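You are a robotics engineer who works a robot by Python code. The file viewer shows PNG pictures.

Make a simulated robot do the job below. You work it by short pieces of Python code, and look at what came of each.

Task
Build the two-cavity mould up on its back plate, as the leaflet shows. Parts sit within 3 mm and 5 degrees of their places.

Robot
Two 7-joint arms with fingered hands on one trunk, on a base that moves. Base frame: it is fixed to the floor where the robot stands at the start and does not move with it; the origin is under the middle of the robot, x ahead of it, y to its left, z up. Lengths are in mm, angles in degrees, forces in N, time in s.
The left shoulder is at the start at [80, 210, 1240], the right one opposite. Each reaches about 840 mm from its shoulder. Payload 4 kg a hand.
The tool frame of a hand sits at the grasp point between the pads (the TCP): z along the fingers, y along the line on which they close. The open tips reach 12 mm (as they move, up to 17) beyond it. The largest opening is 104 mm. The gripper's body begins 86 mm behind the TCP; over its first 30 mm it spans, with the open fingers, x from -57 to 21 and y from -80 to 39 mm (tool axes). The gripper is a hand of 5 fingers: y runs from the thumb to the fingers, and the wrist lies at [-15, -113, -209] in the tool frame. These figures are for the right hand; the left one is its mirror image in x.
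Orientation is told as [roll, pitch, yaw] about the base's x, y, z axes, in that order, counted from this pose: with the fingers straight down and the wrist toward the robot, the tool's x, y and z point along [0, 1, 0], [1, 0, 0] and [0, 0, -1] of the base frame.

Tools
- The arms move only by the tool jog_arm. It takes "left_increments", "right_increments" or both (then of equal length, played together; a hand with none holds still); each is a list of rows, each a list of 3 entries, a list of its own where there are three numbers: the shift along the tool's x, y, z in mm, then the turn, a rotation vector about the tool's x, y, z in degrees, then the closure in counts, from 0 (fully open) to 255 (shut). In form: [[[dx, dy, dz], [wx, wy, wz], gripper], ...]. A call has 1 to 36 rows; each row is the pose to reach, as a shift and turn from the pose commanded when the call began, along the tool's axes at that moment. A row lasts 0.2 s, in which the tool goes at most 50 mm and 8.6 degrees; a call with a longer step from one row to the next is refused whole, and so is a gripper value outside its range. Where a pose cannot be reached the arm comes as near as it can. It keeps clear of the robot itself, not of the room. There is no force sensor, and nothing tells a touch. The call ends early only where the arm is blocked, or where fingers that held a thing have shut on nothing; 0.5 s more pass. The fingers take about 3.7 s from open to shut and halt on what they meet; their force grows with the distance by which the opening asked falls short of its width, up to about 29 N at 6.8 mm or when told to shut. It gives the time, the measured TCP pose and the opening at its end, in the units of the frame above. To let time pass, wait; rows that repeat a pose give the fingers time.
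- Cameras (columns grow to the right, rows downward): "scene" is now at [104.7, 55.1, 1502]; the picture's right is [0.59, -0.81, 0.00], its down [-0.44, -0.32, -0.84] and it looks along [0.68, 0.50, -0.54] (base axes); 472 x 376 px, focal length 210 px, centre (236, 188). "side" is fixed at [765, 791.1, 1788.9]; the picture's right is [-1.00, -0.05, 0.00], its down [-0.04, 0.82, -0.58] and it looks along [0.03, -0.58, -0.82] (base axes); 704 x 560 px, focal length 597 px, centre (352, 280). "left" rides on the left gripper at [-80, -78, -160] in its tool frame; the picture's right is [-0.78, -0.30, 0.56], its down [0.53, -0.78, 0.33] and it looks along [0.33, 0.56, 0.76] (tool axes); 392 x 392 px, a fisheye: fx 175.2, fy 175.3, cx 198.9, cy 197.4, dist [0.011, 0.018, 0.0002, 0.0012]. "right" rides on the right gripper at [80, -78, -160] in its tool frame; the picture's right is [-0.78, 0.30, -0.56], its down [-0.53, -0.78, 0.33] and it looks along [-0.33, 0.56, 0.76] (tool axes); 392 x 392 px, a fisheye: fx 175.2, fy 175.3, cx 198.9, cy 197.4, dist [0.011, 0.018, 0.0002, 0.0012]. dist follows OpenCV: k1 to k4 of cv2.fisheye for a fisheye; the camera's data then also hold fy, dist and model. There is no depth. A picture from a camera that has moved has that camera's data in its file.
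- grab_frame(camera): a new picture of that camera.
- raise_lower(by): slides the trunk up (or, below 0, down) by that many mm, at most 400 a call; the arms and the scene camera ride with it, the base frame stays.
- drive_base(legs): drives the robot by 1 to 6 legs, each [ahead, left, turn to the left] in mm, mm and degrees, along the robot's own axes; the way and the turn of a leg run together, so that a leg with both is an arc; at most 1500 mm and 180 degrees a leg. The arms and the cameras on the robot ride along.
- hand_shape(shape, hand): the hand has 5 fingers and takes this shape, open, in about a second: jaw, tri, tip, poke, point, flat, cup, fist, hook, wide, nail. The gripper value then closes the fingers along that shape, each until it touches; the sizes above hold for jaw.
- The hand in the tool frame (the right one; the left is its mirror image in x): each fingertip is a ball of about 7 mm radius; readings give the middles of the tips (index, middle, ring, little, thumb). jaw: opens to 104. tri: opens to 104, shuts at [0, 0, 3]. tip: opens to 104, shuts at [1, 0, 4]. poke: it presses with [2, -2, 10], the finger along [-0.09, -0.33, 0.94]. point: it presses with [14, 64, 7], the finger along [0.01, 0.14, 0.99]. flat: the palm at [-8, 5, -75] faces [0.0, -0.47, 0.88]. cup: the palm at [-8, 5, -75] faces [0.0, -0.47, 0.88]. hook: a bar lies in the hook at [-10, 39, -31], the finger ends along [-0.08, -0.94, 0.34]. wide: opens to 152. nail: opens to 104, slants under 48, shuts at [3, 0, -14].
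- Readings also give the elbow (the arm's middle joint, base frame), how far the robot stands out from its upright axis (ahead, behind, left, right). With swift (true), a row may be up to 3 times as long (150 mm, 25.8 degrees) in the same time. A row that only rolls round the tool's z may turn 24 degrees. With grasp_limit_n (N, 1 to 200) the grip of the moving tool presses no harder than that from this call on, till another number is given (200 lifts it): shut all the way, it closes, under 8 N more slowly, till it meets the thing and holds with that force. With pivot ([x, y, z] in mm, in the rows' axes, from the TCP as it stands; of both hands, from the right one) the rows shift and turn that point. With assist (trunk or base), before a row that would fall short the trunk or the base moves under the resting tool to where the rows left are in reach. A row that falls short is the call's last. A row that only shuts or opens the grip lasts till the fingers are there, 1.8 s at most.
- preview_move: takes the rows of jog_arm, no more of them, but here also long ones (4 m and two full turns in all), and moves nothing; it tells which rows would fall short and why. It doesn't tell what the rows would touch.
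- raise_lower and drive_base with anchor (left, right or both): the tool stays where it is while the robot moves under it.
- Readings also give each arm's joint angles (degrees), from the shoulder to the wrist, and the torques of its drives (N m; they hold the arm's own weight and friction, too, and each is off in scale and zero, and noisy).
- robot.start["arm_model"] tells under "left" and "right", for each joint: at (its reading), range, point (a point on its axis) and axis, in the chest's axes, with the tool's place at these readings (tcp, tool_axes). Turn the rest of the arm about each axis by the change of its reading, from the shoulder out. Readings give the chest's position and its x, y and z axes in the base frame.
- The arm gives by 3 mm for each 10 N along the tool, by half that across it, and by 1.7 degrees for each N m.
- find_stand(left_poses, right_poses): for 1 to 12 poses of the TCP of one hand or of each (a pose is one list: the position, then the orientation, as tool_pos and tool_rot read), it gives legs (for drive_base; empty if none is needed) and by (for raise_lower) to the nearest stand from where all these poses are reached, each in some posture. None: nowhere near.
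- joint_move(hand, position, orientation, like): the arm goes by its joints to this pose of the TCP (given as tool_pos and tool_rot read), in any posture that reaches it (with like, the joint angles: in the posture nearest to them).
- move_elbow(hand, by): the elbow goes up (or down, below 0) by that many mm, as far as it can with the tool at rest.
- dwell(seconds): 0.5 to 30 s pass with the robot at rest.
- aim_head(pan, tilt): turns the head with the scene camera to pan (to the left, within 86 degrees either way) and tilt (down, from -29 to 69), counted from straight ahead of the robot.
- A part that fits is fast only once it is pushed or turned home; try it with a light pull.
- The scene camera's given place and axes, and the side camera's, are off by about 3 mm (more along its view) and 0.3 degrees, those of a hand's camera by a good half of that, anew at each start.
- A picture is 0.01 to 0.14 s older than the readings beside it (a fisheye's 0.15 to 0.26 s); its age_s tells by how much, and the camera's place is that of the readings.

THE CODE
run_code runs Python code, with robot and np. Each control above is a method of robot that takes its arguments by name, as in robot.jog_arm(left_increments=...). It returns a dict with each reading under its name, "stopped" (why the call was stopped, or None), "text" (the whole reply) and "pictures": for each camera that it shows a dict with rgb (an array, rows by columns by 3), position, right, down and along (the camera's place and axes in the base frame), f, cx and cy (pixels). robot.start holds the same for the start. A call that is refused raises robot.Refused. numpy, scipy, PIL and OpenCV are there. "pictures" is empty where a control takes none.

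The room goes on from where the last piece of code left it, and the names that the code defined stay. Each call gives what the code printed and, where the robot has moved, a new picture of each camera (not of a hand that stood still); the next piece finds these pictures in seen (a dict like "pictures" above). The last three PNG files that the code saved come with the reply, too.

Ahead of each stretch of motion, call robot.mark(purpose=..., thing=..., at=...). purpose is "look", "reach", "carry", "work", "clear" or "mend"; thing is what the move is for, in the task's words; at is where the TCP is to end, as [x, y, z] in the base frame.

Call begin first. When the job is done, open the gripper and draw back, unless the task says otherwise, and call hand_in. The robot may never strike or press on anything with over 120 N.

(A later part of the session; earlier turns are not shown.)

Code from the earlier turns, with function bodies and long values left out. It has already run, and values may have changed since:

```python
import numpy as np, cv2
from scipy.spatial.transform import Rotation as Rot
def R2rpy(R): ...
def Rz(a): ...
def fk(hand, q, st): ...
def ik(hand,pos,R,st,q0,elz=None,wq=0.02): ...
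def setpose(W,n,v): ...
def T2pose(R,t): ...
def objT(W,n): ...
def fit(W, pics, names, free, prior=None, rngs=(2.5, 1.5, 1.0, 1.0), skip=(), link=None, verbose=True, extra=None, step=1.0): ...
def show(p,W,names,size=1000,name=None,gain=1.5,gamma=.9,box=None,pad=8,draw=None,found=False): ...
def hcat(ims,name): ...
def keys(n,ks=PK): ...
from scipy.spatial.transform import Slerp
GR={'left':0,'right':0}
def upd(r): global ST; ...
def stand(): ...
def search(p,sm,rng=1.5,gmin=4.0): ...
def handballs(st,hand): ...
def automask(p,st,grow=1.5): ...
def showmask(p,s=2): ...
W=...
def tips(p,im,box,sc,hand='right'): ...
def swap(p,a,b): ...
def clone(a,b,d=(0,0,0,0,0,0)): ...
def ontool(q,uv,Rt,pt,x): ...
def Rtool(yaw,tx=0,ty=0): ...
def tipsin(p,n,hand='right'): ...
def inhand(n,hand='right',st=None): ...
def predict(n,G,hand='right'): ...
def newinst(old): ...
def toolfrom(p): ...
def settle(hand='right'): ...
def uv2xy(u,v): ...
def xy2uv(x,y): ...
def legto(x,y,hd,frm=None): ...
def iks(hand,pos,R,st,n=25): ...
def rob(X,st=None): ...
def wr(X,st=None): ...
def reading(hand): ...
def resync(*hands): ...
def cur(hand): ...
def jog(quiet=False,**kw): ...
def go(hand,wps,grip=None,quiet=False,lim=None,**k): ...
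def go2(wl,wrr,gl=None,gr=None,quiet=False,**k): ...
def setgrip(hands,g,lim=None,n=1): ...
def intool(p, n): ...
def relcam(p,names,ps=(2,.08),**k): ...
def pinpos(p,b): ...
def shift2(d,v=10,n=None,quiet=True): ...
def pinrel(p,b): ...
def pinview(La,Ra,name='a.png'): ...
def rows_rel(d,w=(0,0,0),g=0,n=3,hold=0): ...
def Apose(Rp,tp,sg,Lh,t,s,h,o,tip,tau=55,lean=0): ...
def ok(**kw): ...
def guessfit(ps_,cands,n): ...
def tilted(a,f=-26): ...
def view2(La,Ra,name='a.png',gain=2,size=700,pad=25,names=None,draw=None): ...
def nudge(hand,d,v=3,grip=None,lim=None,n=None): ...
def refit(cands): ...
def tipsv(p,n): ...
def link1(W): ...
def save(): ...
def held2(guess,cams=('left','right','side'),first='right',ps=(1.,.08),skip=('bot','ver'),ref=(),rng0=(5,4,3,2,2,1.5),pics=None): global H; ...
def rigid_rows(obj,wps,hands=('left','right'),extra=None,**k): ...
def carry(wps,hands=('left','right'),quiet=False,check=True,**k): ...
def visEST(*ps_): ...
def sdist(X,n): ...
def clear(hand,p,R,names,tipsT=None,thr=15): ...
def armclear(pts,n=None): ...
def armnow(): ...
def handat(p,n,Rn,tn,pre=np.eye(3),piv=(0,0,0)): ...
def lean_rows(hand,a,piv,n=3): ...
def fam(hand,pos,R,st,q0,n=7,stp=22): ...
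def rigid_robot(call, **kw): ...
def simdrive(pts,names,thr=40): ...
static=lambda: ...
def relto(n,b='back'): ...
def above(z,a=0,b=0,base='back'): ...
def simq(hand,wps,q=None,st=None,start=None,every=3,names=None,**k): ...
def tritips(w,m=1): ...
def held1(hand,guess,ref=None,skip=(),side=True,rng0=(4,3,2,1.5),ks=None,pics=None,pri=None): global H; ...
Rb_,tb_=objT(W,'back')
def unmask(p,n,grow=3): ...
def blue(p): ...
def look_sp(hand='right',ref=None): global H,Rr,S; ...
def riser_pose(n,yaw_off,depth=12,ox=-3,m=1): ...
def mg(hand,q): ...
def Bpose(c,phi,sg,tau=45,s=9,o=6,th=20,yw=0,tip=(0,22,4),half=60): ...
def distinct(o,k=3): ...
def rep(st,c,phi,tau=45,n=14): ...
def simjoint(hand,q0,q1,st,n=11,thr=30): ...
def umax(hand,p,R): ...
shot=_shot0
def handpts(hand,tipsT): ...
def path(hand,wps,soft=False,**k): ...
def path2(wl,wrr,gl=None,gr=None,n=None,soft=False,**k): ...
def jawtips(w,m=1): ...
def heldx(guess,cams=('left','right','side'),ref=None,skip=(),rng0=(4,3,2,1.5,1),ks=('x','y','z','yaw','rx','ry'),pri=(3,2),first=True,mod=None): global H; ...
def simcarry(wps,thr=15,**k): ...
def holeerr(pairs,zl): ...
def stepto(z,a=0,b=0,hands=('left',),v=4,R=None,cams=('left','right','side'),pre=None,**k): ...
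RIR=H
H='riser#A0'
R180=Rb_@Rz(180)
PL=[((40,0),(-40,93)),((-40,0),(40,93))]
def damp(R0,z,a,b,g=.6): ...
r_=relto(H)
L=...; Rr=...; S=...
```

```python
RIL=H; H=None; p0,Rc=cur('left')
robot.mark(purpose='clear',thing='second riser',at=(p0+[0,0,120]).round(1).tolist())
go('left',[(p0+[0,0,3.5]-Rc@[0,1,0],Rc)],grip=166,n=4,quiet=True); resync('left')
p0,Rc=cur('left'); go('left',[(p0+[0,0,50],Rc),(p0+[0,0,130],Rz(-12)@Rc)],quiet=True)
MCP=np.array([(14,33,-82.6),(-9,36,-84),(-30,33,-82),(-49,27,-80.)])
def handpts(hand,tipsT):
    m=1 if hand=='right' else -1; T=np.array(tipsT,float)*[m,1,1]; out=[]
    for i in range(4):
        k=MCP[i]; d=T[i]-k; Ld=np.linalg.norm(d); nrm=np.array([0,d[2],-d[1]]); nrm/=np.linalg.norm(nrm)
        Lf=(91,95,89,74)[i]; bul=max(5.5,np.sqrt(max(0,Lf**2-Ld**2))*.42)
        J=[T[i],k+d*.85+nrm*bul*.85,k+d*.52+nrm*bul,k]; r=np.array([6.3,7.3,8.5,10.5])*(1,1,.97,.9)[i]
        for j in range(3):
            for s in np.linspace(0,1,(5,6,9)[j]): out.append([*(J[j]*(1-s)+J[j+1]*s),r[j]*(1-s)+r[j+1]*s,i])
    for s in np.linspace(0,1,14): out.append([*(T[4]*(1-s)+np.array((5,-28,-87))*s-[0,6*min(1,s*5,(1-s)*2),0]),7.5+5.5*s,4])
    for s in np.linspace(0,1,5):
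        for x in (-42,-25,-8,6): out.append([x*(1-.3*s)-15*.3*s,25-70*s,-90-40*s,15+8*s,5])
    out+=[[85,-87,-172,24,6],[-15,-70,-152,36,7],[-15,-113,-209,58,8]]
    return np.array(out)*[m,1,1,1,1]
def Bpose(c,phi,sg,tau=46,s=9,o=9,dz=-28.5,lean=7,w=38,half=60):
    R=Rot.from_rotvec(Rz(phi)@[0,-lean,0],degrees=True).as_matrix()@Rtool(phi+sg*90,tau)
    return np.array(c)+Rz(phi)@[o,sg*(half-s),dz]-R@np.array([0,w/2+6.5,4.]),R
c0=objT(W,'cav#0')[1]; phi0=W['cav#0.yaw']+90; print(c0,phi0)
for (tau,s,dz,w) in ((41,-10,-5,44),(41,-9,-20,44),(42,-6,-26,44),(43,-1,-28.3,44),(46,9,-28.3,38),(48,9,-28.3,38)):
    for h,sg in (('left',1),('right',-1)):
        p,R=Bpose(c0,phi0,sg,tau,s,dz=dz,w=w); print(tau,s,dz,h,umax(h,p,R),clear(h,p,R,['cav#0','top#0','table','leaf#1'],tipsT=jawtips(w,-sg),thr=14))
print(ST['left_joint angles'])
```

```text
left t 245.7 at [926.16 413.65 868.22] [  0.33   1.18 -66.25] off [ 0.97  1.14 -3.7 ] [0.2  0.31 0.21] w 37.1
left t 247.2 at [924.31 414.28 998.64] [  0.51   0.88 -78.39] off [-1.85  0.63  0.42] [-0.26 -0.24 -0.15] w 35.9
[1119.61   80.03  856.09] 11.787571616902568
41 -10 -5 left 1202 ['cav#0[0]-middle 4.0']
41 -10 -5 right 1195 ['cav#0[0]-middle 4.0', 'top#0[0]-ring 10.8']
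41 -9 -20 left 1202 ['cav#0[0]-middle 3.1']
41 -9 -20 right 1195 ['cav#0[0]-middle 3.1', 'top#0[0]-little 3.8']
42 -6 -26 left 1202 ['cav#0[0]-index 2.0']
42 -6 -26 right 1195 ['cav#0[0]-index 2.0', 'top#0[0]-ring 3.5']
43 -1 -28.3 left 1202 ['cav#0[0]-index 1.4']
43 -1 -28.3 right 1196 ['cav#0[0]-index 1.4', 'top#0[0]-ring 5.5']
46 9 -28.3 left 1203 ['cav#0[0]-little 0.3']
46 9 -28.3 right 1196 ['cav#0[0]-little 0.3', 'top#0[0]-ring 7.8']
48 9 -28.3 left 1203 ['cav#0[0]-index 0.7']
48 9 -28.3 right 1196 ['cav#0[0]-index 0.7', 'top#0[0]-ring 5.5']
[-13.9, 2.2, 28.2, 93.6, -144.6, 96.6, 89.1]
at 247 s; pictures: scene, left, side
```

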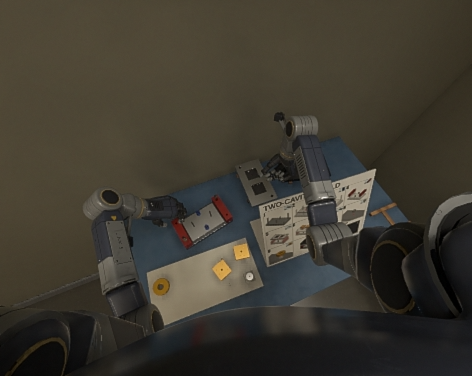

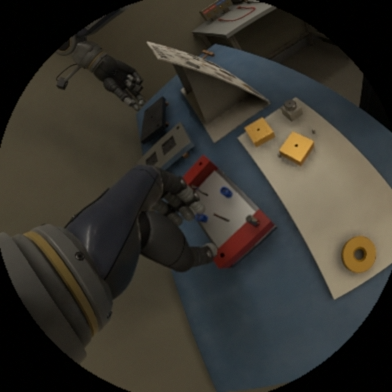

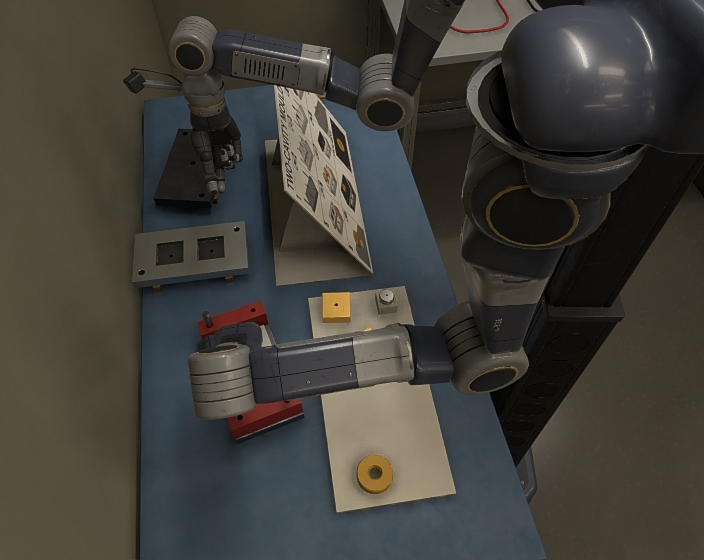

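```python
st3=(*uv2xy(635,-172),11.8,1462.3); st4=(*uv2xy(600,10),42,1462.3)
QG={'left':np.array([13,46,-101,45,-105,46,-58.]),'right':np.array([8,45,-95,45,71,-48,124.])}
SG={'left':1,'right':-1}
def track(h,q,st,seq,pr=True):
    for nm,(p,R) in seq:
        q,e,pts=ik(h,p,R,st,q)
        if pr and nm: print('  ',h,nm,q.round(0),round(e,1),'el',np.round(xy2uv(*pts[3][:2])),pts[3][2].round(0),'leaf',armclear(pts),'umax',umax(h,p,R))
    return q
PRE={}
for h,sg in SG.items():
    q=track(h,QG[h],st3,[('pick',Bpose(c0,phi0,sg))])
    cl=c0+Rz(phi0)@[-40,0,118]
    pp_,Rp_=Bpose(c0+Rz(phi0)@[-40,0,135],phi0,sg,41,-45); PRE[h]=(rob(pp_,st3),Rz(-st3[2])@Rp_,track(h,q,st3,[('pre',(pp_,Rp_))]))
    q=track(h,q,st3,[('lift',Bpose(cl,phi0,sg))])
    c1=wr(rob(cl,st3),st4); ph1=phi0+st4[2]-st3[2]; c2=tb_+[0,0,c1[2]-tb_[2]]
    q=track(h,q,st4,[('rot%d'%i if i%3==0 else '',Bpose(c1+(c2-c1)*i/12,ph1+(115.6-ph1)*i/12,sg)) for i in range(13)]+[('down',Bpose(tb_+[0,0,62],115.6,sg))])
st=stand()
for h in SG:
    print(h,wr(PRE[h][0])); simjoint(h,np.array(ST[h+'_joint angles']),PRE[h][2],st,n=8)
```

```text
left pick [  17.   45. -106.   45. -116.   39.  -46.] 0.0 el [926. 109.] 1254.0 leaf 97 umax 1203
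   left pre [  39.   60. -115.   87. -126.   60.  -27.] 0.0 el [921. 211.] 1321.0 leaf 136 umax 1163
   left lift [  34.   55. -112.   81. -127.   56.  -28.] 0.0 el [925. 182.] 1297.0 leaf 116 umax 1163
   left rot0 [  34.   55. -112.   81. -127.   56.  -28.] 0.0 el [673. 462.] 1297.0 leaf 350 umax 1017
   left rot3 [  29.   48. -108.   85. -140.   64.    0.] 0.0 el [677. 434.] 1266.0 leaf 292 umax 988
   left rot6 [  18.   41. -101.   83. -149.   72.   24.] 0.0 el [694. 391.] 1238.0 leaf 230 umax 993
   left rot9 [   1.   38.  -89.   77. -153.   79.   47.] 0.0 el [723. 341.] 1227.0 leaf 168 umax 1000
   left rot12 [ -19.   41.  -78.   65. -150.   82.   68.] 0.0 el [760. 284.] 1234.0 leaf 114 umax 1007
   left down [ -26.   39.  -77.   49. -150.   68.   67.] 0.0 el [755. 259.] 1226.0 leaf 80 umax 1007
   right pick [  18.   43. -101.   46.   59.  -41.  132.] 0.0 el [ 897. -472.] 1245.0 leaf 67 umax 1196
   right pre [  41.   56. -112.   87.   51.  -63.  150.] 0.0 el [ 881. -572.] 1302.0 leaf 129 umax 1154
   right lift [  35.   51. -109.   81.   50.  -59.  150.] 0.0 el [ 887. -543.] 1280.0 leaf 112 umax 1156
   right rot0 [  35.   51. -109.   81.   50.  -59.  150.] 0.0 el [1005. -184.] 1280.0 leaf 135 umax 1112
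   right rot3 [  38.   56. -110.   77.   62.  -56.  122.] 0.0 el [1016. -195.] 1299.0 leaf 154 umax 1133
   right rot6 [  37.   58. -109.   72.   72.  -57.   94.] 0.0 el [1023. -195.] 1310.0 leaf 172 umax 1142
   right rot9 [  35.   60. -108.   65.   79.  -60.   69.] 0.0 el [1029. -187.] 1317.0 leaf 187 umax 1169
   right rot12 [  33.   61. -107.   60.   83.  -63.   47.] 0.0 el [1033. -176.] 1322.0 leaf 198 umax 1188
   right down [  25.   53. -105.   44.   85.  -57.   38.] 0.0 el [1014. -143.] 1285.0 leaf 156 umax 1188
left [998.93 338.03 982.19]
0.0 [ 925.  413. 1001.] [  1.   1. -78.] el [ 630.  439. 1162.] leaf 344 umax 1070 []
0.1 [1004.  344. 1049.] [  23.    2. -101.] el [ 672.  442. 1164.] leaf 309 umax 1099 []
0.3 [1059.  282. 1103.] [  41.   14. -121.] el [ 715.  456. 1173.] leaf 292 umax 1122 []
0.4 [1085.  233. 1142.] [  52.   33. -139.] el [ 754.  481. 1188.] leaf 286 umax 1137 []
0.6 [1086.  201. 1150.] [  50.   53. -162.] el [ 787.  514. 1211.] leaf 278 umax 1128 []
0.7 [1071.  201. 1118.] [ 21.  64. 152.] el [ 810.  554. 1242.] leaf 255 umax 1147 []
0.9 [1043.  244. 1055.] [ -8.  56. 106.] el [ 822.  595. 1279.] leaf 234 umax 1152 []
1.0 [999. 338. 982.] [-9. 41. 86.] el [ 823.  635. 1321.] leaf 246 umax 1144 []
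right [1005.37  161.39  982.19]
0.0 [1042.   72. 1032.] [  0.  45. -78.] el [ 751.   -4. 1180.] leaf 89 umax 1136 []
0.1 [1081.  107. 1058.] [ 10.  42. -71.] el [ 770.  -22. 1190.] leaf 101 umax 1158 []
0.3 [1102.  142. 1077.] [ 17.  40. -66.] el [ 788.  -42. 1203.] leaf 110 umax 1168 []
0.4 [1107.  173. 1084.] [ 22.  39. -64.] el [ 804.  -63. 1218.] leaf 119 umax 1167 []
0.6 [1098.  195. 1077.] [ 23.  40. -63.] el [ 817.  -85. 1236.] leaf 126 umax 1159 []
0.7 [1076.  203. 1055.] [ 22.  40. -66.] el [ 826. -107. 1256.] leaf 130 umax 1144 []
0.9 [1045.  192. 1021.] [ 17.  41. -72.] el [ 833. -128. 1279.] leaf 122 umax 1121 []
1.0 [1005.  161.  982.] [  9.  41. -82.] el [ 837. -149. 1302.] leaf 89 umax 1090 ['leaf#1[0]-palm 27.8']
at 247 s; pictures: none, as the robot has not moved
```

```python
resync(); pl0,Rl0=cur('left'); st=stand()
pl1=wr(PRE['left'][0])+[0,0,25]; Rl1=Rz(st[2])@PRE['left'][1]
pr1=wr(PRE['right'][0])+[8,0,40]; Rr1=Rz(st[2])@PRE['right'][1]
wl=[(pl0+(pl1-pl0)*.33,Rtool(-140,30)),(pl0+(pl1-pl0)*.66,Rtool(-205,42)),(pl1,Rl1)]
ql=simq('left',wl,every=3,w=8.3); rows=path('left',wl,w=8.3); print(len(rows),[umax('left',pl0+Rl0@rw[0],Rl0@Rot.from_rotvec(rw[1],degrees=True).as_matrix()) for rw in rows])
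qr=simq('right',[(pr1,Rr1)],every=3)
fam('left',pl1,Rl1,st,ql); fam('right',pr1,Rr1,st,qr)
print(robot.preview_move(**path2(wl,[(pr1,Rr1)],w=8.3))['text'][:300])
```

```text
0 [ -14.    3.   28.   93. -147.   98.   86.] 0.0 el [ 636.  438. 1162.] wr [ 921.  517. 1213.] leaf 339 []
3 [ -18.    8.   21.   92. -158.  103.   73.] 0.0 el [ 657.  434. 1163.] wr [ 949.  465. 1230.] leaf 306 []
6 [   5.   10.  -16.   91. -164.  104.   65.] 0.0 el [ 670.  457. 1164.] wr [ 957.  406. 1239.] leaf 273 []
9 [  28.   14.  -53.   92. -164.  102.   54.] 0.0 el [ 681.  490. 1169.] wr [ 946.  369. 1240.] leaf 242 []
12 [  42.   15.  -70.   95. -164.   99.   34.] 0.0 el [ 675.  509. 1171.] wr [ 930.  365. 1239.] leaf 237 []
15 [  53.   16.  -83.   97. -164.   94.   12.] 0.0 el [ 668.  525. 1174.] wr [ 918.  371. 1236.] leaf 240 []
18 [  55.   23.  -89.   96. -158.   90.   -9.] 0.0 el [ 683.  554. 1186.] wr [ 923.  379. 1235.] leaf 246 []
21 [  52.   30.  -91.   94. -151.   86.  -29.] 0.0 el [ 711.  581. 1205.] wr [ 937.  385. 1235.] leaf 253 []
24 [  48.   37.  -92.   90. -145.   82.  -46.] 0.0 el [ 738.  597. 1223.] wr [ 954.  388. 1236.] leaf 258 []
25 [1075, 1082, 1087, 1089, 1090, 1088, 1084, 1078, 1071, 1065, 1058, 1053, 1054, 1055, 1056, 1061, 1073, 1086, 1098, 1110, 1120, 1129, 1136, 1142, 1144]
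0 [  15.   21.  -16.   82.   13. -102.   85.] 0.0 el [ 739.    1. 1175.] wr [1028.   21. 1257.] leaf 88 []
3 [  6.  12. -21.  91.   6. -95. 106.] 0.0 el [ 699.   17. 1165.] wr [ 972.  108. 1251.] leaf 92 []
-6 0 0.0 [  16.   91. -147.   90. -100.   28.   -7.] el [ 919.  548. 1488.] wr [ 954.  388. 1236.] leaf 258
-5 5 0.0 [  20.   89. -142.   90. -103.   32.   -9.] el [ 911.  568. 1473.] wr [ 954.  388. 1236.] leaf 258
-4 16 0.0 [  28.   81. -131.   90. -110.   44.  -15.] el [ 887.  610. 1428.] wr [ 954.  388. 1236.] leaf 258
-3 26 0.0 [  36.   71. -121.   90. -118.   55.  -21.] el [ 854.  635. 1375.] wr [ 954.  388. 1236.] leaf 258
-2 36 0.0 [  41.   60. -111.   90. -126.   65.  -29.] el [ 815.  641. 1319.] wr [ 954.  388. 1236.] leaf 258
-1 29 0.0 [  46.   48. -102.   90. -135.   74.  -37.] el [ 775.  628. 1267.] wr [ 954.  388. 1236.] leaf 258
0 19 0.0 [  48.   37.  -92.   90. -145.   82.  -46.] el [ 738.  597. 1223.] wr [ 954.  388. 1236.] leaf 258
1 9 0.0 [  46.   26.  -80.   90. -155.   87.  -55.] el [ 709.  557. 1192.] wr [ 954.  388. 1236.] leaf 258
2 1 0.0 [  40.   18.  -66.   90. -163.   90.  -63.] el [ 690.  518. 1176.] wr [ 954.  388. 1236.] leaf 258
3 0 0.0 [  38.   17.  -63.   90. -164.   90.  -64.] el [ 687.  512. 1174.] wr [ 954.  388. 1236.] leaf 258
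-6 24 0.0 [-67.  27.  75.  91. -21. -91.  80.] el [ 681.  158. 1193.] wr [ 972.  108. 1251.] leaf 100
-5 21 0.0 [-60.  20.  61.  91. -13. -94.  88.] el [ 681.  117. 1177.] wr [ 972.  108. 1251.] leaf 96
-4 20 0.0 [-49.  15.  45.  91.  -7. -95.  93.] el [ 683.   87. 1169.] wr [ 972.  108. 1251.] leaf 93
-3 20 0.0 [-36.  13.  28.  91.  -3. -95.  97.] el [ 687.   65. 1166.] wr [ 972.  108. 1251.] leaf 92
-2 20 0.0 [-22.  12.  12.  91.   0. -95. 100.] el [ 690.   48. 1165.] wr [ 972.  108. 1251.] leaf 92
-1 20 0.0 [ -8.  12.  -5.  91.   3. -95. 103.] el [ 694.   33. 1164.] wr [ 972.  108. 1251.] leaf 92
0 20 0.0 [  6.  12. -21.  91.   6. -95. 106.] el [ 699.   17. 1165.] wr [ 972.  108. 1251.] leaf 92
1 21 0.0 [ 19.  14. -38.  91.  10. -94. 110.] el [ 705.   -2. 1167.] wr [ 972.  108. 1251.] leaf 92
2 22 0.0 [ 31.  18. -54.  91.  15. -93. 114.] el [ 715.  -26. 1173.] wr [ 972.  108. 1251.] leaf 93
3 24 0.0 [ 40.  24. -70.  91.  22. -91. 121.] el [ 731.  -59. 1185.] wr [ 972.  108. 1251.] leaf 97
4 28 0.0 [ 45.  33. -83.  91.  31. -87. 129.] el [ 756.  -97. 1208.] wr [ 972.  108. 1251.] leaf 104
5 34 0.0 [ 46.  44. -94.  91.  41. -80. 138.] el [ 790. -131. 1246.] wr [ 972.  108. 1251.] leaf 116
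6 26 0.0 [  43.   55. -104.   91.   51.  -72.  146.] el [ 828. -152. 1296.] wr [ 972.  108. 1251.] leaf 127
left hand would fall short: row 24, 25 (row 24: joint 5, 7 at its end (1 is at the shoulder); short by 3.0 mm and 97.0 degrees; another posture of the arm reaches the last pose; with assist the robot looks for a place from which the rows are in reach)
left fingertips at the last pose, as now bent (b
at 247 s; pictures: scene, side
```

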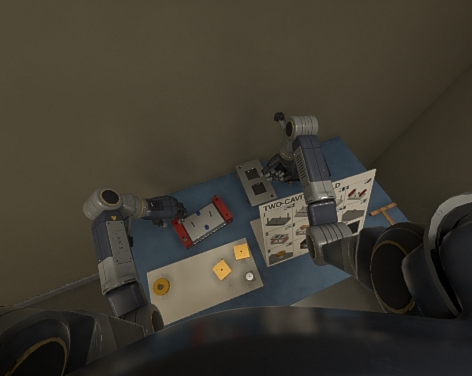

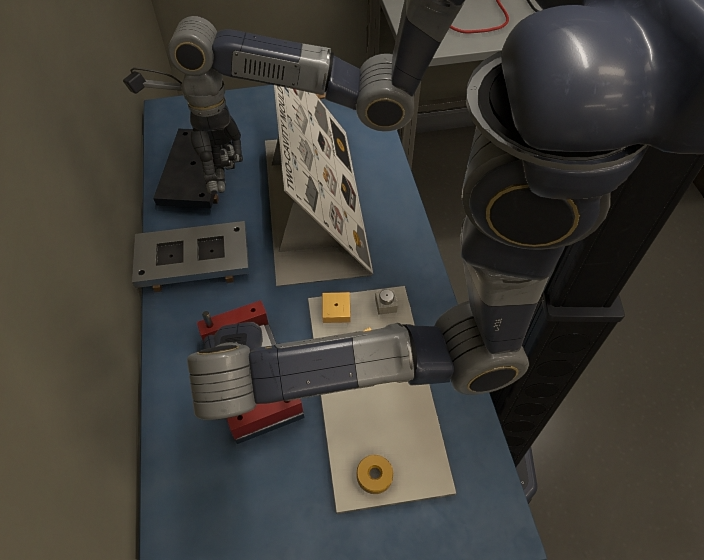

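```python
def jdev(hand,q0,q1,st):
    P=np.array([fk(hand,q0+(q1-q0)*s,st)[0] for s in np.linspace(0,1,21)]); d=P[-1]-P[0]; s=np.clip((P-P[0])@d/(d@d),0,1)
    return np.linalg.norm(P-P[0]-s[:,None]*d,axis=1).max().round(0),np.linalg.norm(P-P[0]-np.linspace(0,1,21)[:,None]*d,axis=1).max().round(0)
q0=np.array(ST['left_joint angles'])
for x,y,z,yw in ((440,88,1010,86),(440,60,1040,86),(440,60,1080,86),(440,50,1040,100),(440,40,1040,115),(440,40,1060,125)):
    for qg in ([41,60,-111,90,-126,65,-29.],[33,75,-125,90,-115,50,-18.]):
        R=Rz(yw-86)@Rl1; q1,e,pts=ik('left',wr([x,y,z]),R,st,np.array(qg)); print(x,y,z,yw,q1.round(0),jdev('left',q0,q1,st))
```

```text
440 88 1010 86 [  41.   60. -111.   91. -126.   65.  -29.] (np.float64(216.0), np.float64(253.0))
440 88 1010 86 [  33.   75. -125.   91. -114.   50.  -19.] (np.float64(290.0), np.float64(326.0))
440 60 1040 86 [  36.   62. -107.   93. -124.   70.  -24.] (np.float64(194.0), np.float64(246.0))
440 60 1040 86 [  29.   78. -121.   93. -112.   55.  -15.] (np.float64(268.0), np.float64(321.0))
440 60 1080 86 [  37.   66. -103.   98. -120.   75.  -23.] (np.float64(187.0), np.float64(251.0))
440 60 1080 86 [  30.   83. -117.   98. -108.   58.  -16.] (np.float64(262.0), np.float64(327.0))
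440 50 1040 100 [  34.   59. -104.   94. -129.   75.   -8.] (np.float64(169.0), np.float64(222.0))
440 50 1040 100 [  26.   76. -119.   94. -116.   59.    3.] (np.float64(246.0), np.float64(302.0))
440 40 1040 115 [  30.   55. -101.   93. -133.   80.    9.] (np.float64(140.0), np.float64(196.0))
440 40 1040 115 [  23.   73. -116.   93. -119.   65.   21.] (np.float64(222.0), np.float64(280.0))
440 40 1060 125 [  27.   55.  -98.   95. -133.   85.   21.] (np.float64(123.0), np.float64(185.0))
440 40 1060 125 [  22.   74. -113.   95. -118.   69.   32.] (np.float64(210.0), np.float64(274.0))
at 247 s; pictures: none, as the robot has not moved
```

```python
pLk,_=Bpose(c0,phi0,1)
robot.mark(purpose='reach',thing='cavity plate',at=pLk.round(1).tolist())
R=Rz(112-86)@Rl1; pt=wr([440,65,1040]); q1,e,pts=ik('left',pt,R,st,np.array([30,55,-101,93,-133,80,7.])); print(q1,jdev('left',q0,q1,st)); simjoint('left',q0,q1,st,n=6)
r=upd(robot.joint_move(hand='left',position=pt.tolist(),orientation=R2rpy(R).tolist(),like=q1.tolist())); print(r['stopped']); resync('left'); print(cur('left')[0],ST['left_joint angles'])
go('right',[(wr([440,-125,1025]),Rr1)],grip=60)
r=upd(robot.move_elbow(hand='right',by=140)); print(r['stopped'],ST['right_joint angles'],ST['right_elbow'])
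r=upd(robot.hand_shape(shape='jaw',hand='right')); GR['right']=0; resync(); armnow()
simdrive([st3[:3]],static(),thr=50)
```

```text
[  35.7    55.91 -103.4    95.35 -132.72   78.32    3.32] (np.float64(157.0), np.float64(207.0))
0.0 [ 925.  413. 1001.] [  1.   1. -78.] el [ 630.  439. 1162.] leaf 344 umax 1070 []
0.2 [1012.  330. 1069.] [  25.    4. -106.] el [ 685.  445. 1166.] leaf 305 umax 1102 []
0.4 [1058.  266. 1133.] [  42.   23. -129.] el [ 739.  469. 1181.] leaf 295 umax 1120 []
0.6 [1065.  228. 1154.] [  42.   46. -157.] el [ 784.  510. 1209.] leaf 292 umax 1116 []
0.8 [1044.  237. 1118.] [ 12.  56. 153.] el [ 813.  562. 1249.] leaf 263 umax 1115 []
1.0 [1001.  314. 1040.] [ -9.  41. 112.] el [ 824.  616. 1299.] leaf 235 umax 1119 []
None
[1001.75  314.81 1039.15] [35.4, 56.3, -103.4, 95.5, -132.5, 78.5, 3.8]
right t 252.5 at [1007.99  123.61 1026.47] [  9.11  40.71 -81.95] off [-0.2  -0.99  1.47] [0.07 0.11 0.  ] w 81.3
   q [10.4, 10.4, -18.5, 94.4, 6.4, -96.6, 98.7] tau [-0.54, 6.25, 0.11, 3.98, -0.2, 0.23, 0.06] el [683.5, 18.8, 1163.3] 
   tips [[8.6, 47.5, 3.7], [-8.8, 47.0, 4.4], [-24.6, -6.7, -55.8], [-35.9, -7.8, -62.4], [0.0, -48.3, 2.8]]
None [51.4, 56.4, -105.9, 94.3, 51.4, -71.7, 141.6] [796.7, -176.5, 1302.4]
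left arm-leaflet 236; right arm-leaflet 130; 
{'left arm': 166, 'right leaf#1[0]-palm': 27.5, 'right arm': 130}
at 256 s; pictures: scene, right, left, side
```

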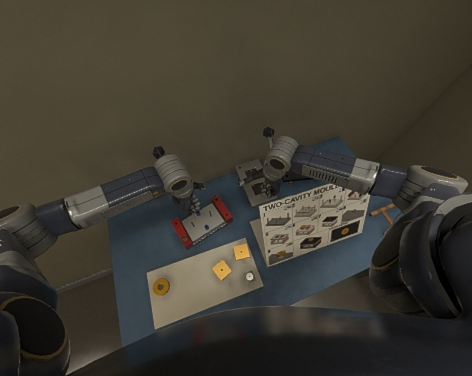

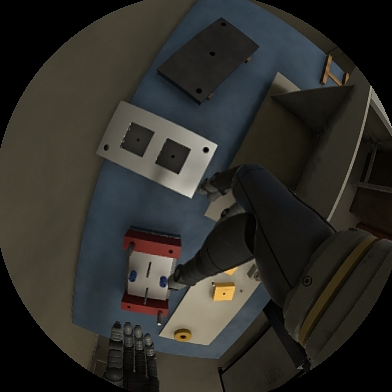

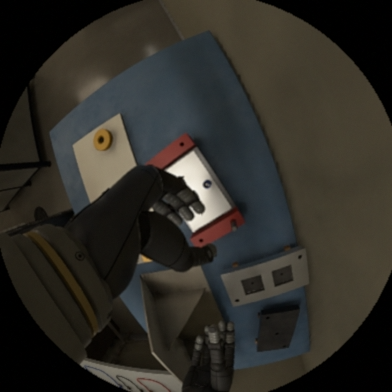

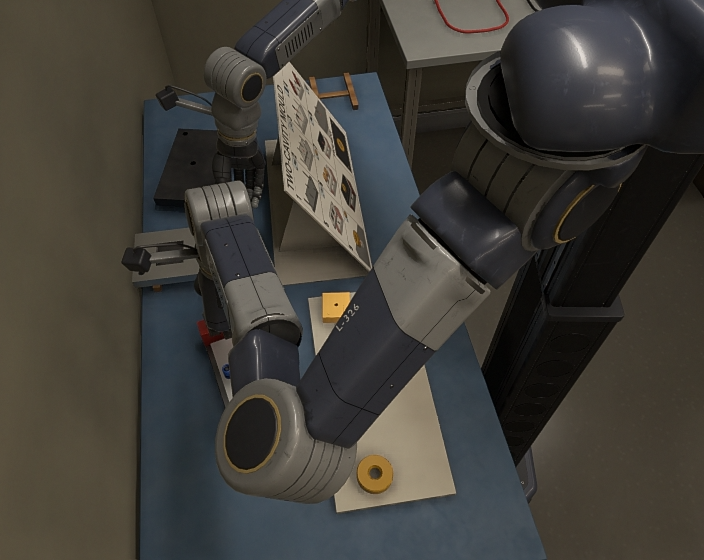

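```python
Rr,L=shot('right','left'); V2=[Rr,L]
REF=['back','ej','mat','ins#A0','ins#B0','ring#0','table','cav#0','top#0',RIR]
relcam(Rr,REF); relcam(L,REF); fit(W,V2,[RIL],keys(RIL),skip=('bot',)); print(relto(RIL),relto(RIR))
view2(Rr,L,names=[RIL,RIR,'ej'],size=700,gain=2)
r=upd(robot.drive_base(legs=[legto(*st3[:3])])); print(r['stopped'],stand(),xy2uv(*stand()[:2])); resync(); armnow()
for h in SG: print(h,cur(h)[0],umax(h,*cur(h)))
```

```text
n 2064 med|r| 0.12 [('p_right220', 2064, 0.12)]
p_right220.tx=0.37(0.25)  p_right220.ty=0.23(0.16)  p_right220.tz=0.91(0.10)  p_right220.wx=-0.02(0.02)  p_right220.wy=0.03(0.04)  p_right220.wz=0.02(0.02)
n 1514 med|r| 0.13 [('p_left221', 1514, 0.13)]
p_left221.tx=3.79(0.32)  p_left221.ty=1.44(0.27)  p_left221.tz=0.80(0.17)  p_left221.wx=0.25(0.04)  p_left221.wy=-0.29(0.04)  p_left221.wz=0.09(0.02)
n 249 med|r| 0.10 [('p_right220', 138, 0.11), ('p_left221', 111, 0.1)]
riser#155.x=926.39(0.24)  riser#155.y=412.96(0.26)  riser#155.z=880.25(0.40)  riser#155.yaw=-153.72(0.48)  riser#155.rx=0.98(0.94)  riser#155.ry=0.02(0.62)
[   0.57   93.9    41.96 -179.32    0.98    0.02] [  0.06 -92.34  42.04  -0.1   -0.44  -0.09]
None (653.1, -17.5, 11.5, 1461.6) [ 630.37 -171.68]
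left arm-leaflet 163; right arm-leaflet 148; 
left [1073.03  138.21 1040.65] 1137
right [1110.86  -47.52 1027.22] 1152
at 258 s; pictures: scene, right, left, side, a.png
```

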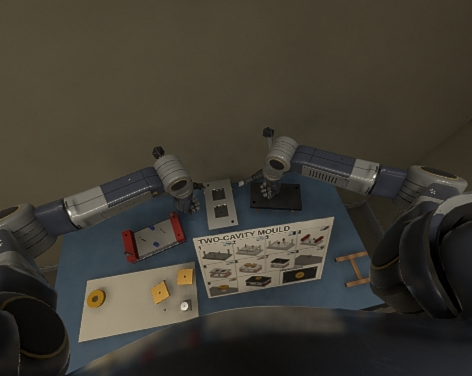

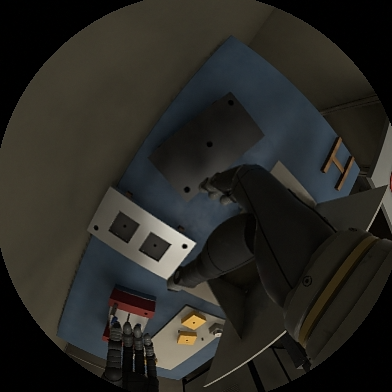

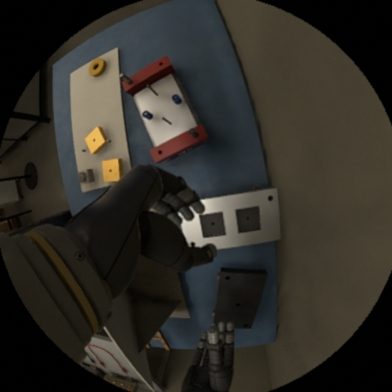

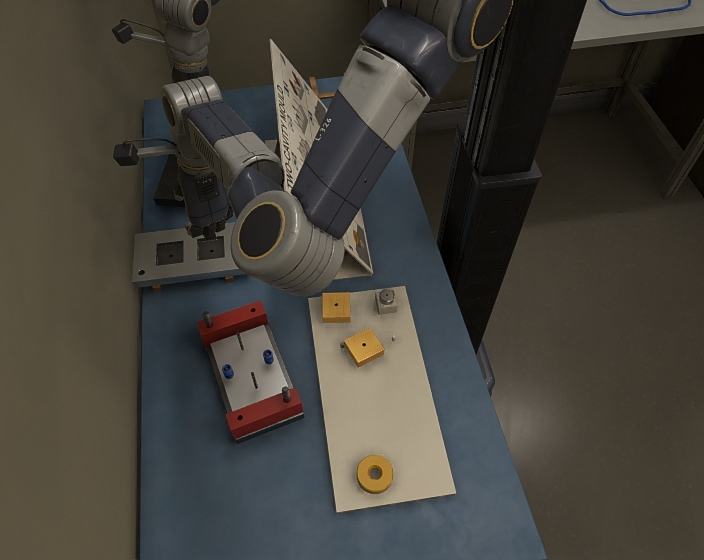

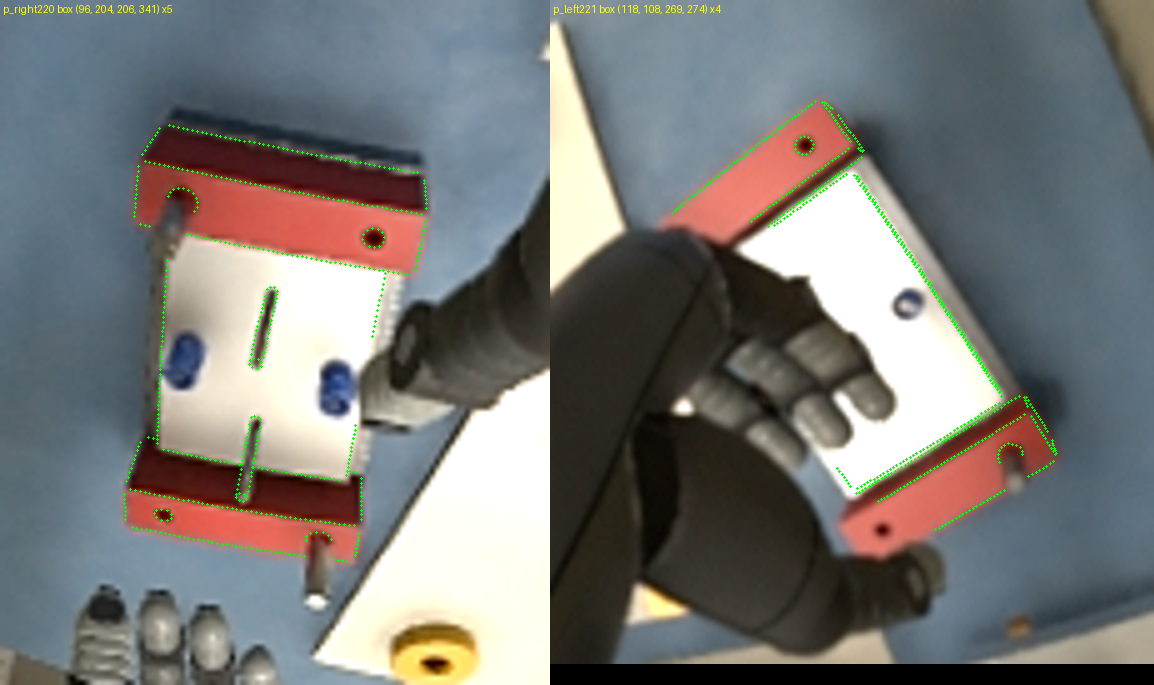

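```python
wl=[Bpose(c0+Rz(phi0)@[-15,0,55],phi0,1,41,-25,o=0,dz=14,w=44),Bpose(c0,phi0,1,41,-11,o=2,dz=14,w=44)]
wrr=[Bpose(c0+Rz(phi0)@[-15,0,55],phi0,-1,41,-35,o=0,dz=14,w=44),Bpose(c0,phi0,-1,41,-11,o=2,dz=14,w=44)]
simq('left',wl); simq('right',wrr)
kw=path2(wl,wrr,147,147,n=13,soft=True); pv=robot.preview_move(**kw)['text']; print(pv[:200])
assert 'every row is in reach' in pv
jog(**kw); armnow()
def look2(ref,names,size=800,**k):
    global L,Rr,S
    L,Rr,S=shot('left','right','side'); relcam(L,ref,ps=(2,.12)); relcam(Rr,ref,ps=(2,.12)); 
    for p in (L,Rr): print(p['cam'],'vis-est',intool(p,None)[0]-cur(p['cam'])[0])
    visEST(L,Rr); view2(L,Rr,names=names,size=size,**k)
REF=['back','mat','ins#A0','ins#B0','table','cav#0','top#0',RIR,RIL]
look2(REF,['cav#0','top#0']); print(tipsv(L,'cav#0'),tipsv(Rr,'cav#0'))
```

```text
0 [  36.   56. -105.   93. -132.   75.   -1.] 0.0 el [ 846.  405. 1300.] wr [1011.  157. 1257.] leaf 155 []
3 [  33.   54. -110.   76. -128.   58.  -30.] 0.0 el [ 853.  391. 1291.] wr [1036.  181. 1176.] leaf 120 []
5 [  24.   49. -108.   59. -126.   51.  -36.] 0.0 el [ 868.  353. 1271.] wr [1055.  173. 1120.] leaf 106 ['cav#0[0]-middle 10.5']
0 [  48.   54. -106.   90.   50.  -70.  142.] 0.0 el [ 962. -368. 1291.] wr [1080.  -97. 1239.] leaf 138 []
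3 [  29.   46. -102.   65.   48.  -57.  141.] 0.0 el [ 976. -290. 1255.] wr [1094.  -39. 1138.] leaf 86 []
4 [  24.   45. -100.   59.   49.  -54.  140.] 0.0 el [ 978. -274. 1251.] wr [1098.  -31. 1120.] leaf 80 ['top#0[0]-little 6.3']
every row is in reach
left fingertips at the last pose, as now bent (base frame): [[1114.0, 147.0, 873.0], [1097.0, 143.0, 870.0], [1081.0, 143.0, 871.0], [1064.0, 149.0, 877.0], [1112.0, 107.0, 906.0
left t 261.2 at [1109.74  127.95  890.37] [-8.83 40.71 96.07] off [ 1.41 -2.96 -1.27] [-0.11  0.3   0.06] w 42.6
   q [23.1, 49.5, -108.4, 59.8, -125.3, 50.4, -34.9] tau [0.23, 9.62, 2.72, 4.42, -0.21, -0.02, 0.04] el [869.7, 354.0, 1271.6] 
   tips [[-6.9, 29.3, 3.5], [10.4, 28.6, 4.0], [26.8, 30.1, 0.5], [41.8, 32.4, -12.3], [-0.1, -30.4, 2.9]]
right t 261.2 at [1131.03   26.5   891.15] [  9.12  40.71 -72.17] off [ 1.41 -2.38 -0.49] [0.05 0.11 0.07] w 43.9
   q [26.1, 44.0, -100.0, 60.2, 47.4, -54.7, 139.6] tau [-0.47, 9.21, 2.4, 2.34, -0.16, 0.09, -0.03] el [973.2, -278.9, 1248.9] 
   tips [[5.9, 28.5, 3.8], [-10.9, 29.2, 4.2], [-27.6, 30.3, -0.3], [-42.2, 31.1, -11.5], [0.4, -30.2, 3.5]]
left arm-leaflet 105; right arm-leaflet 77; 
n 1643 med|r| 0.09 [('p_left222', 1643, 0.09)]
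p_left222.tx=1.50(0.13)  p_left222.ty=1.40(0.15)  p_left222.tz=-0.98(0.08)  p_left222.wx=0.21(0.03)  p_left222.wy=-0.26(0.02)  p_left222.wz=0.18(0.01)
n 1619 med|r| 0.10 [('p_right223', 1619, 0.1)]
p_right223.tx=0.67(0.19)  p_right223.ty=-0.65(0.09)  p_right223.tz=2.16(0.08)  p_right223.wx=-0.09(0.02)  p_right223.wy=-0.05(0.04)  p_right223.wz=-0.02(0.01)
left vis-est [ 1.55 -2.57  0.69]
right vis-est [ 1.4  -1.97 -1.79]
[[-67.88  10.06  14.88]
 [-67.08  -7.14  12.98]
 [-70.56 -23.61  12.77]
 [-80.71 -39.41  19.2 ]
 [-23.1   -1.35  53.29]] [[ 74.35   9.16  12.84]
 [ 74.64  -7.43  10.07]
 [ 78.45 -24.32  10.71]
 [ 86.43 -39.76  16.81]
 [ 30.32  -1.02  50.7 ]]
at 261 s; pictures: scene, right, left, side, a.png
```

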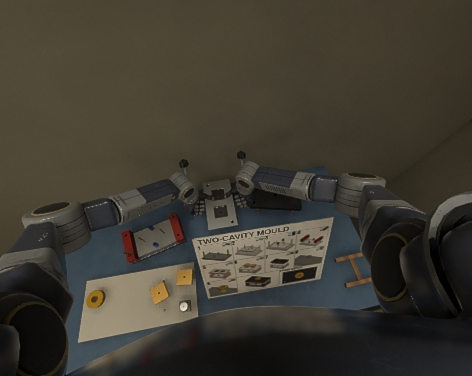

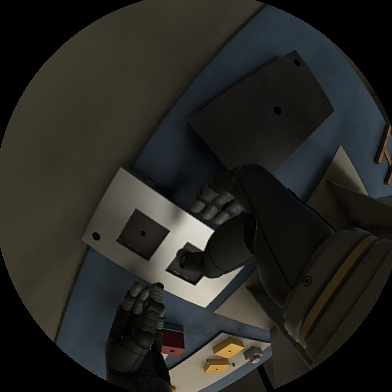

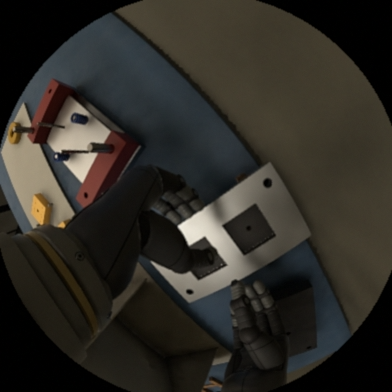

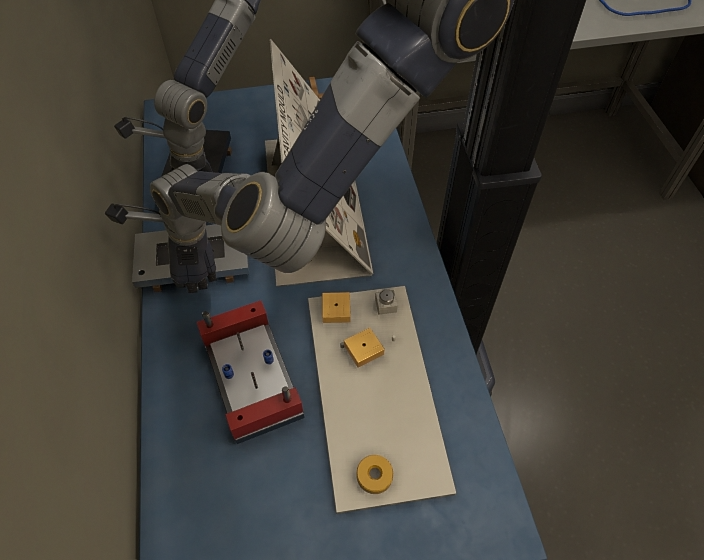

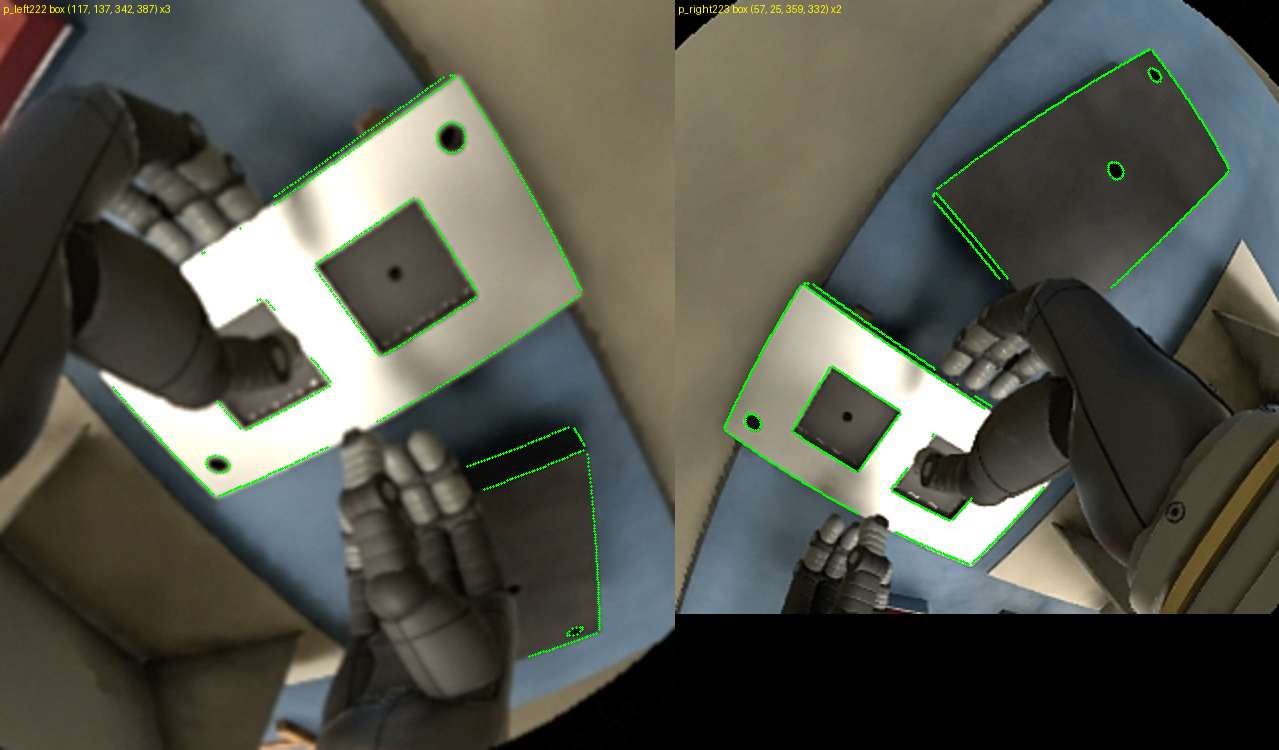

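```python
wl=[Bpose(c0,phi0,1,42,-10,o=6,dz=4,w=44),Bpose(c0,phi0,1,46,-9.5,o=8,dz=-17,w=44),Bpose(c0,phi0,1,48,-7.5,o=8,dz=-24.5,w=44)]
wrr=[Bpose(c0,phi0,-1,41,-10,o=6,dz=4,w=44),Bpose(c0,phi0,-1,40,-9,o=8,dz=-17,w=44),Bpose(c0,phi0,-1,40.5,-7,o=8,dz=-24.5,w=44)]
kw=path2(wl,wrr,v=8,blend=8,soft=True); assert ok(**kw)
jog(**kw); armnow()
look2(REF,['cav#0'],size=900,gain=1.6,pad=40); print(tipsv(L,'cav#0'),tipsv(Rr,'cav#0'))
for h in SG: print(umax(h,*cur(h)),clear(h,*cur(h),['cav#0','top#0'],thr=10))
```

```text
left t 263.1 at [1113.92  133.27  855.05] [-10.64  47.1   93.85] off [-0.18  1.88 -0.22] [ 0.44 -0.13 -0.06] w 42.5
   q [23.3, 44.5, -106.1, 49.1, -117.4, 39.6, -49.7] tau [-0.05, 9.42, 1.64, 4.22, 0.02, -0.12, 0.03] el [855.9, 345.5, 1252.4] 
   tips [[-6.9, 29.3, 3.5], [11.5, 27.2, 3.8], [26.8, 30.1, 0.5], [41.8, 32.4, -12.3], [-0.1, -30.4, 2.9]]
right t 263.1 at [1134.33   34.51  854.89] [  8.95  40.28 -72.35] off [-0.33  0.3   1.91] [0.08 0.2  0.06] w 43.9
   q [18.0, 42.1, -97.6, 48.7, 49.9, -48.8, 137.2] tau [-0.52, 9.36, 2.0, 1.99, -0.12, 0.02, -0.03] el [975.3, -249.4, 1239.6] 
   tips [[5.9, 28.5, 3.8], [-10.9, 29.2, 4.2], [-27.6, 30.3, -0.3], [-42.2, 31.1, -11.5], [0.4, -30.2, 3.5]]
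left arm-leaflet 103; right arm-leaflet 64; 
n 1502 med|r| 0.11 [('p_left225', 1502, 0.11)]
p_left225.tx=0.81(0.13)  p_left225.ty=0.59(0.12)  p_left225.tz=-0.21(0.08)  p_left225.wx=0.19(0.03)  p_left225.wy=-0.24(0.03)  p_left225.wz=0.19(0.02)
n 1774 med|r| 0.10 [('p_right226', 1774, 0.1)]
p_right226.tx=0.31(0.13)  p_right226.ty=0.47(0.07)  p_right226.tz=1.90(0.06)  p_right226.wx=-0.00(0.02)  p_right226.wy=0.00(0.03)  p_right226.wz=0.05(0.01)
left vis-est [ 0.54  0.98 -0.01]
right vis-est [ 0.07  0.34 -0.49]
[[-70.24  15.82 -23.79]
 [-68.66  -2.61 -24.77]
 [-73.11 -17.78 -26.59]
 [-84.14 -33.5  -21.54]
 [-30.28   3.36  19.33]] [[ 66.63  13.82 -23.41]
 [ 66.91  -2.77 -26.17]
 [ 70.67 -19.67 -25.48]
 [ 78.57 -35.11 -19.29]
 [ 22.26   3.77  14.09]]
1203 ['cav#0[0]-middle 3.8']
1195 ['cav#0[0]-index 1.5', 'top#0[0]-ring 4.4']
at 263 s; pictures: scene, right, left, side, a.png
```

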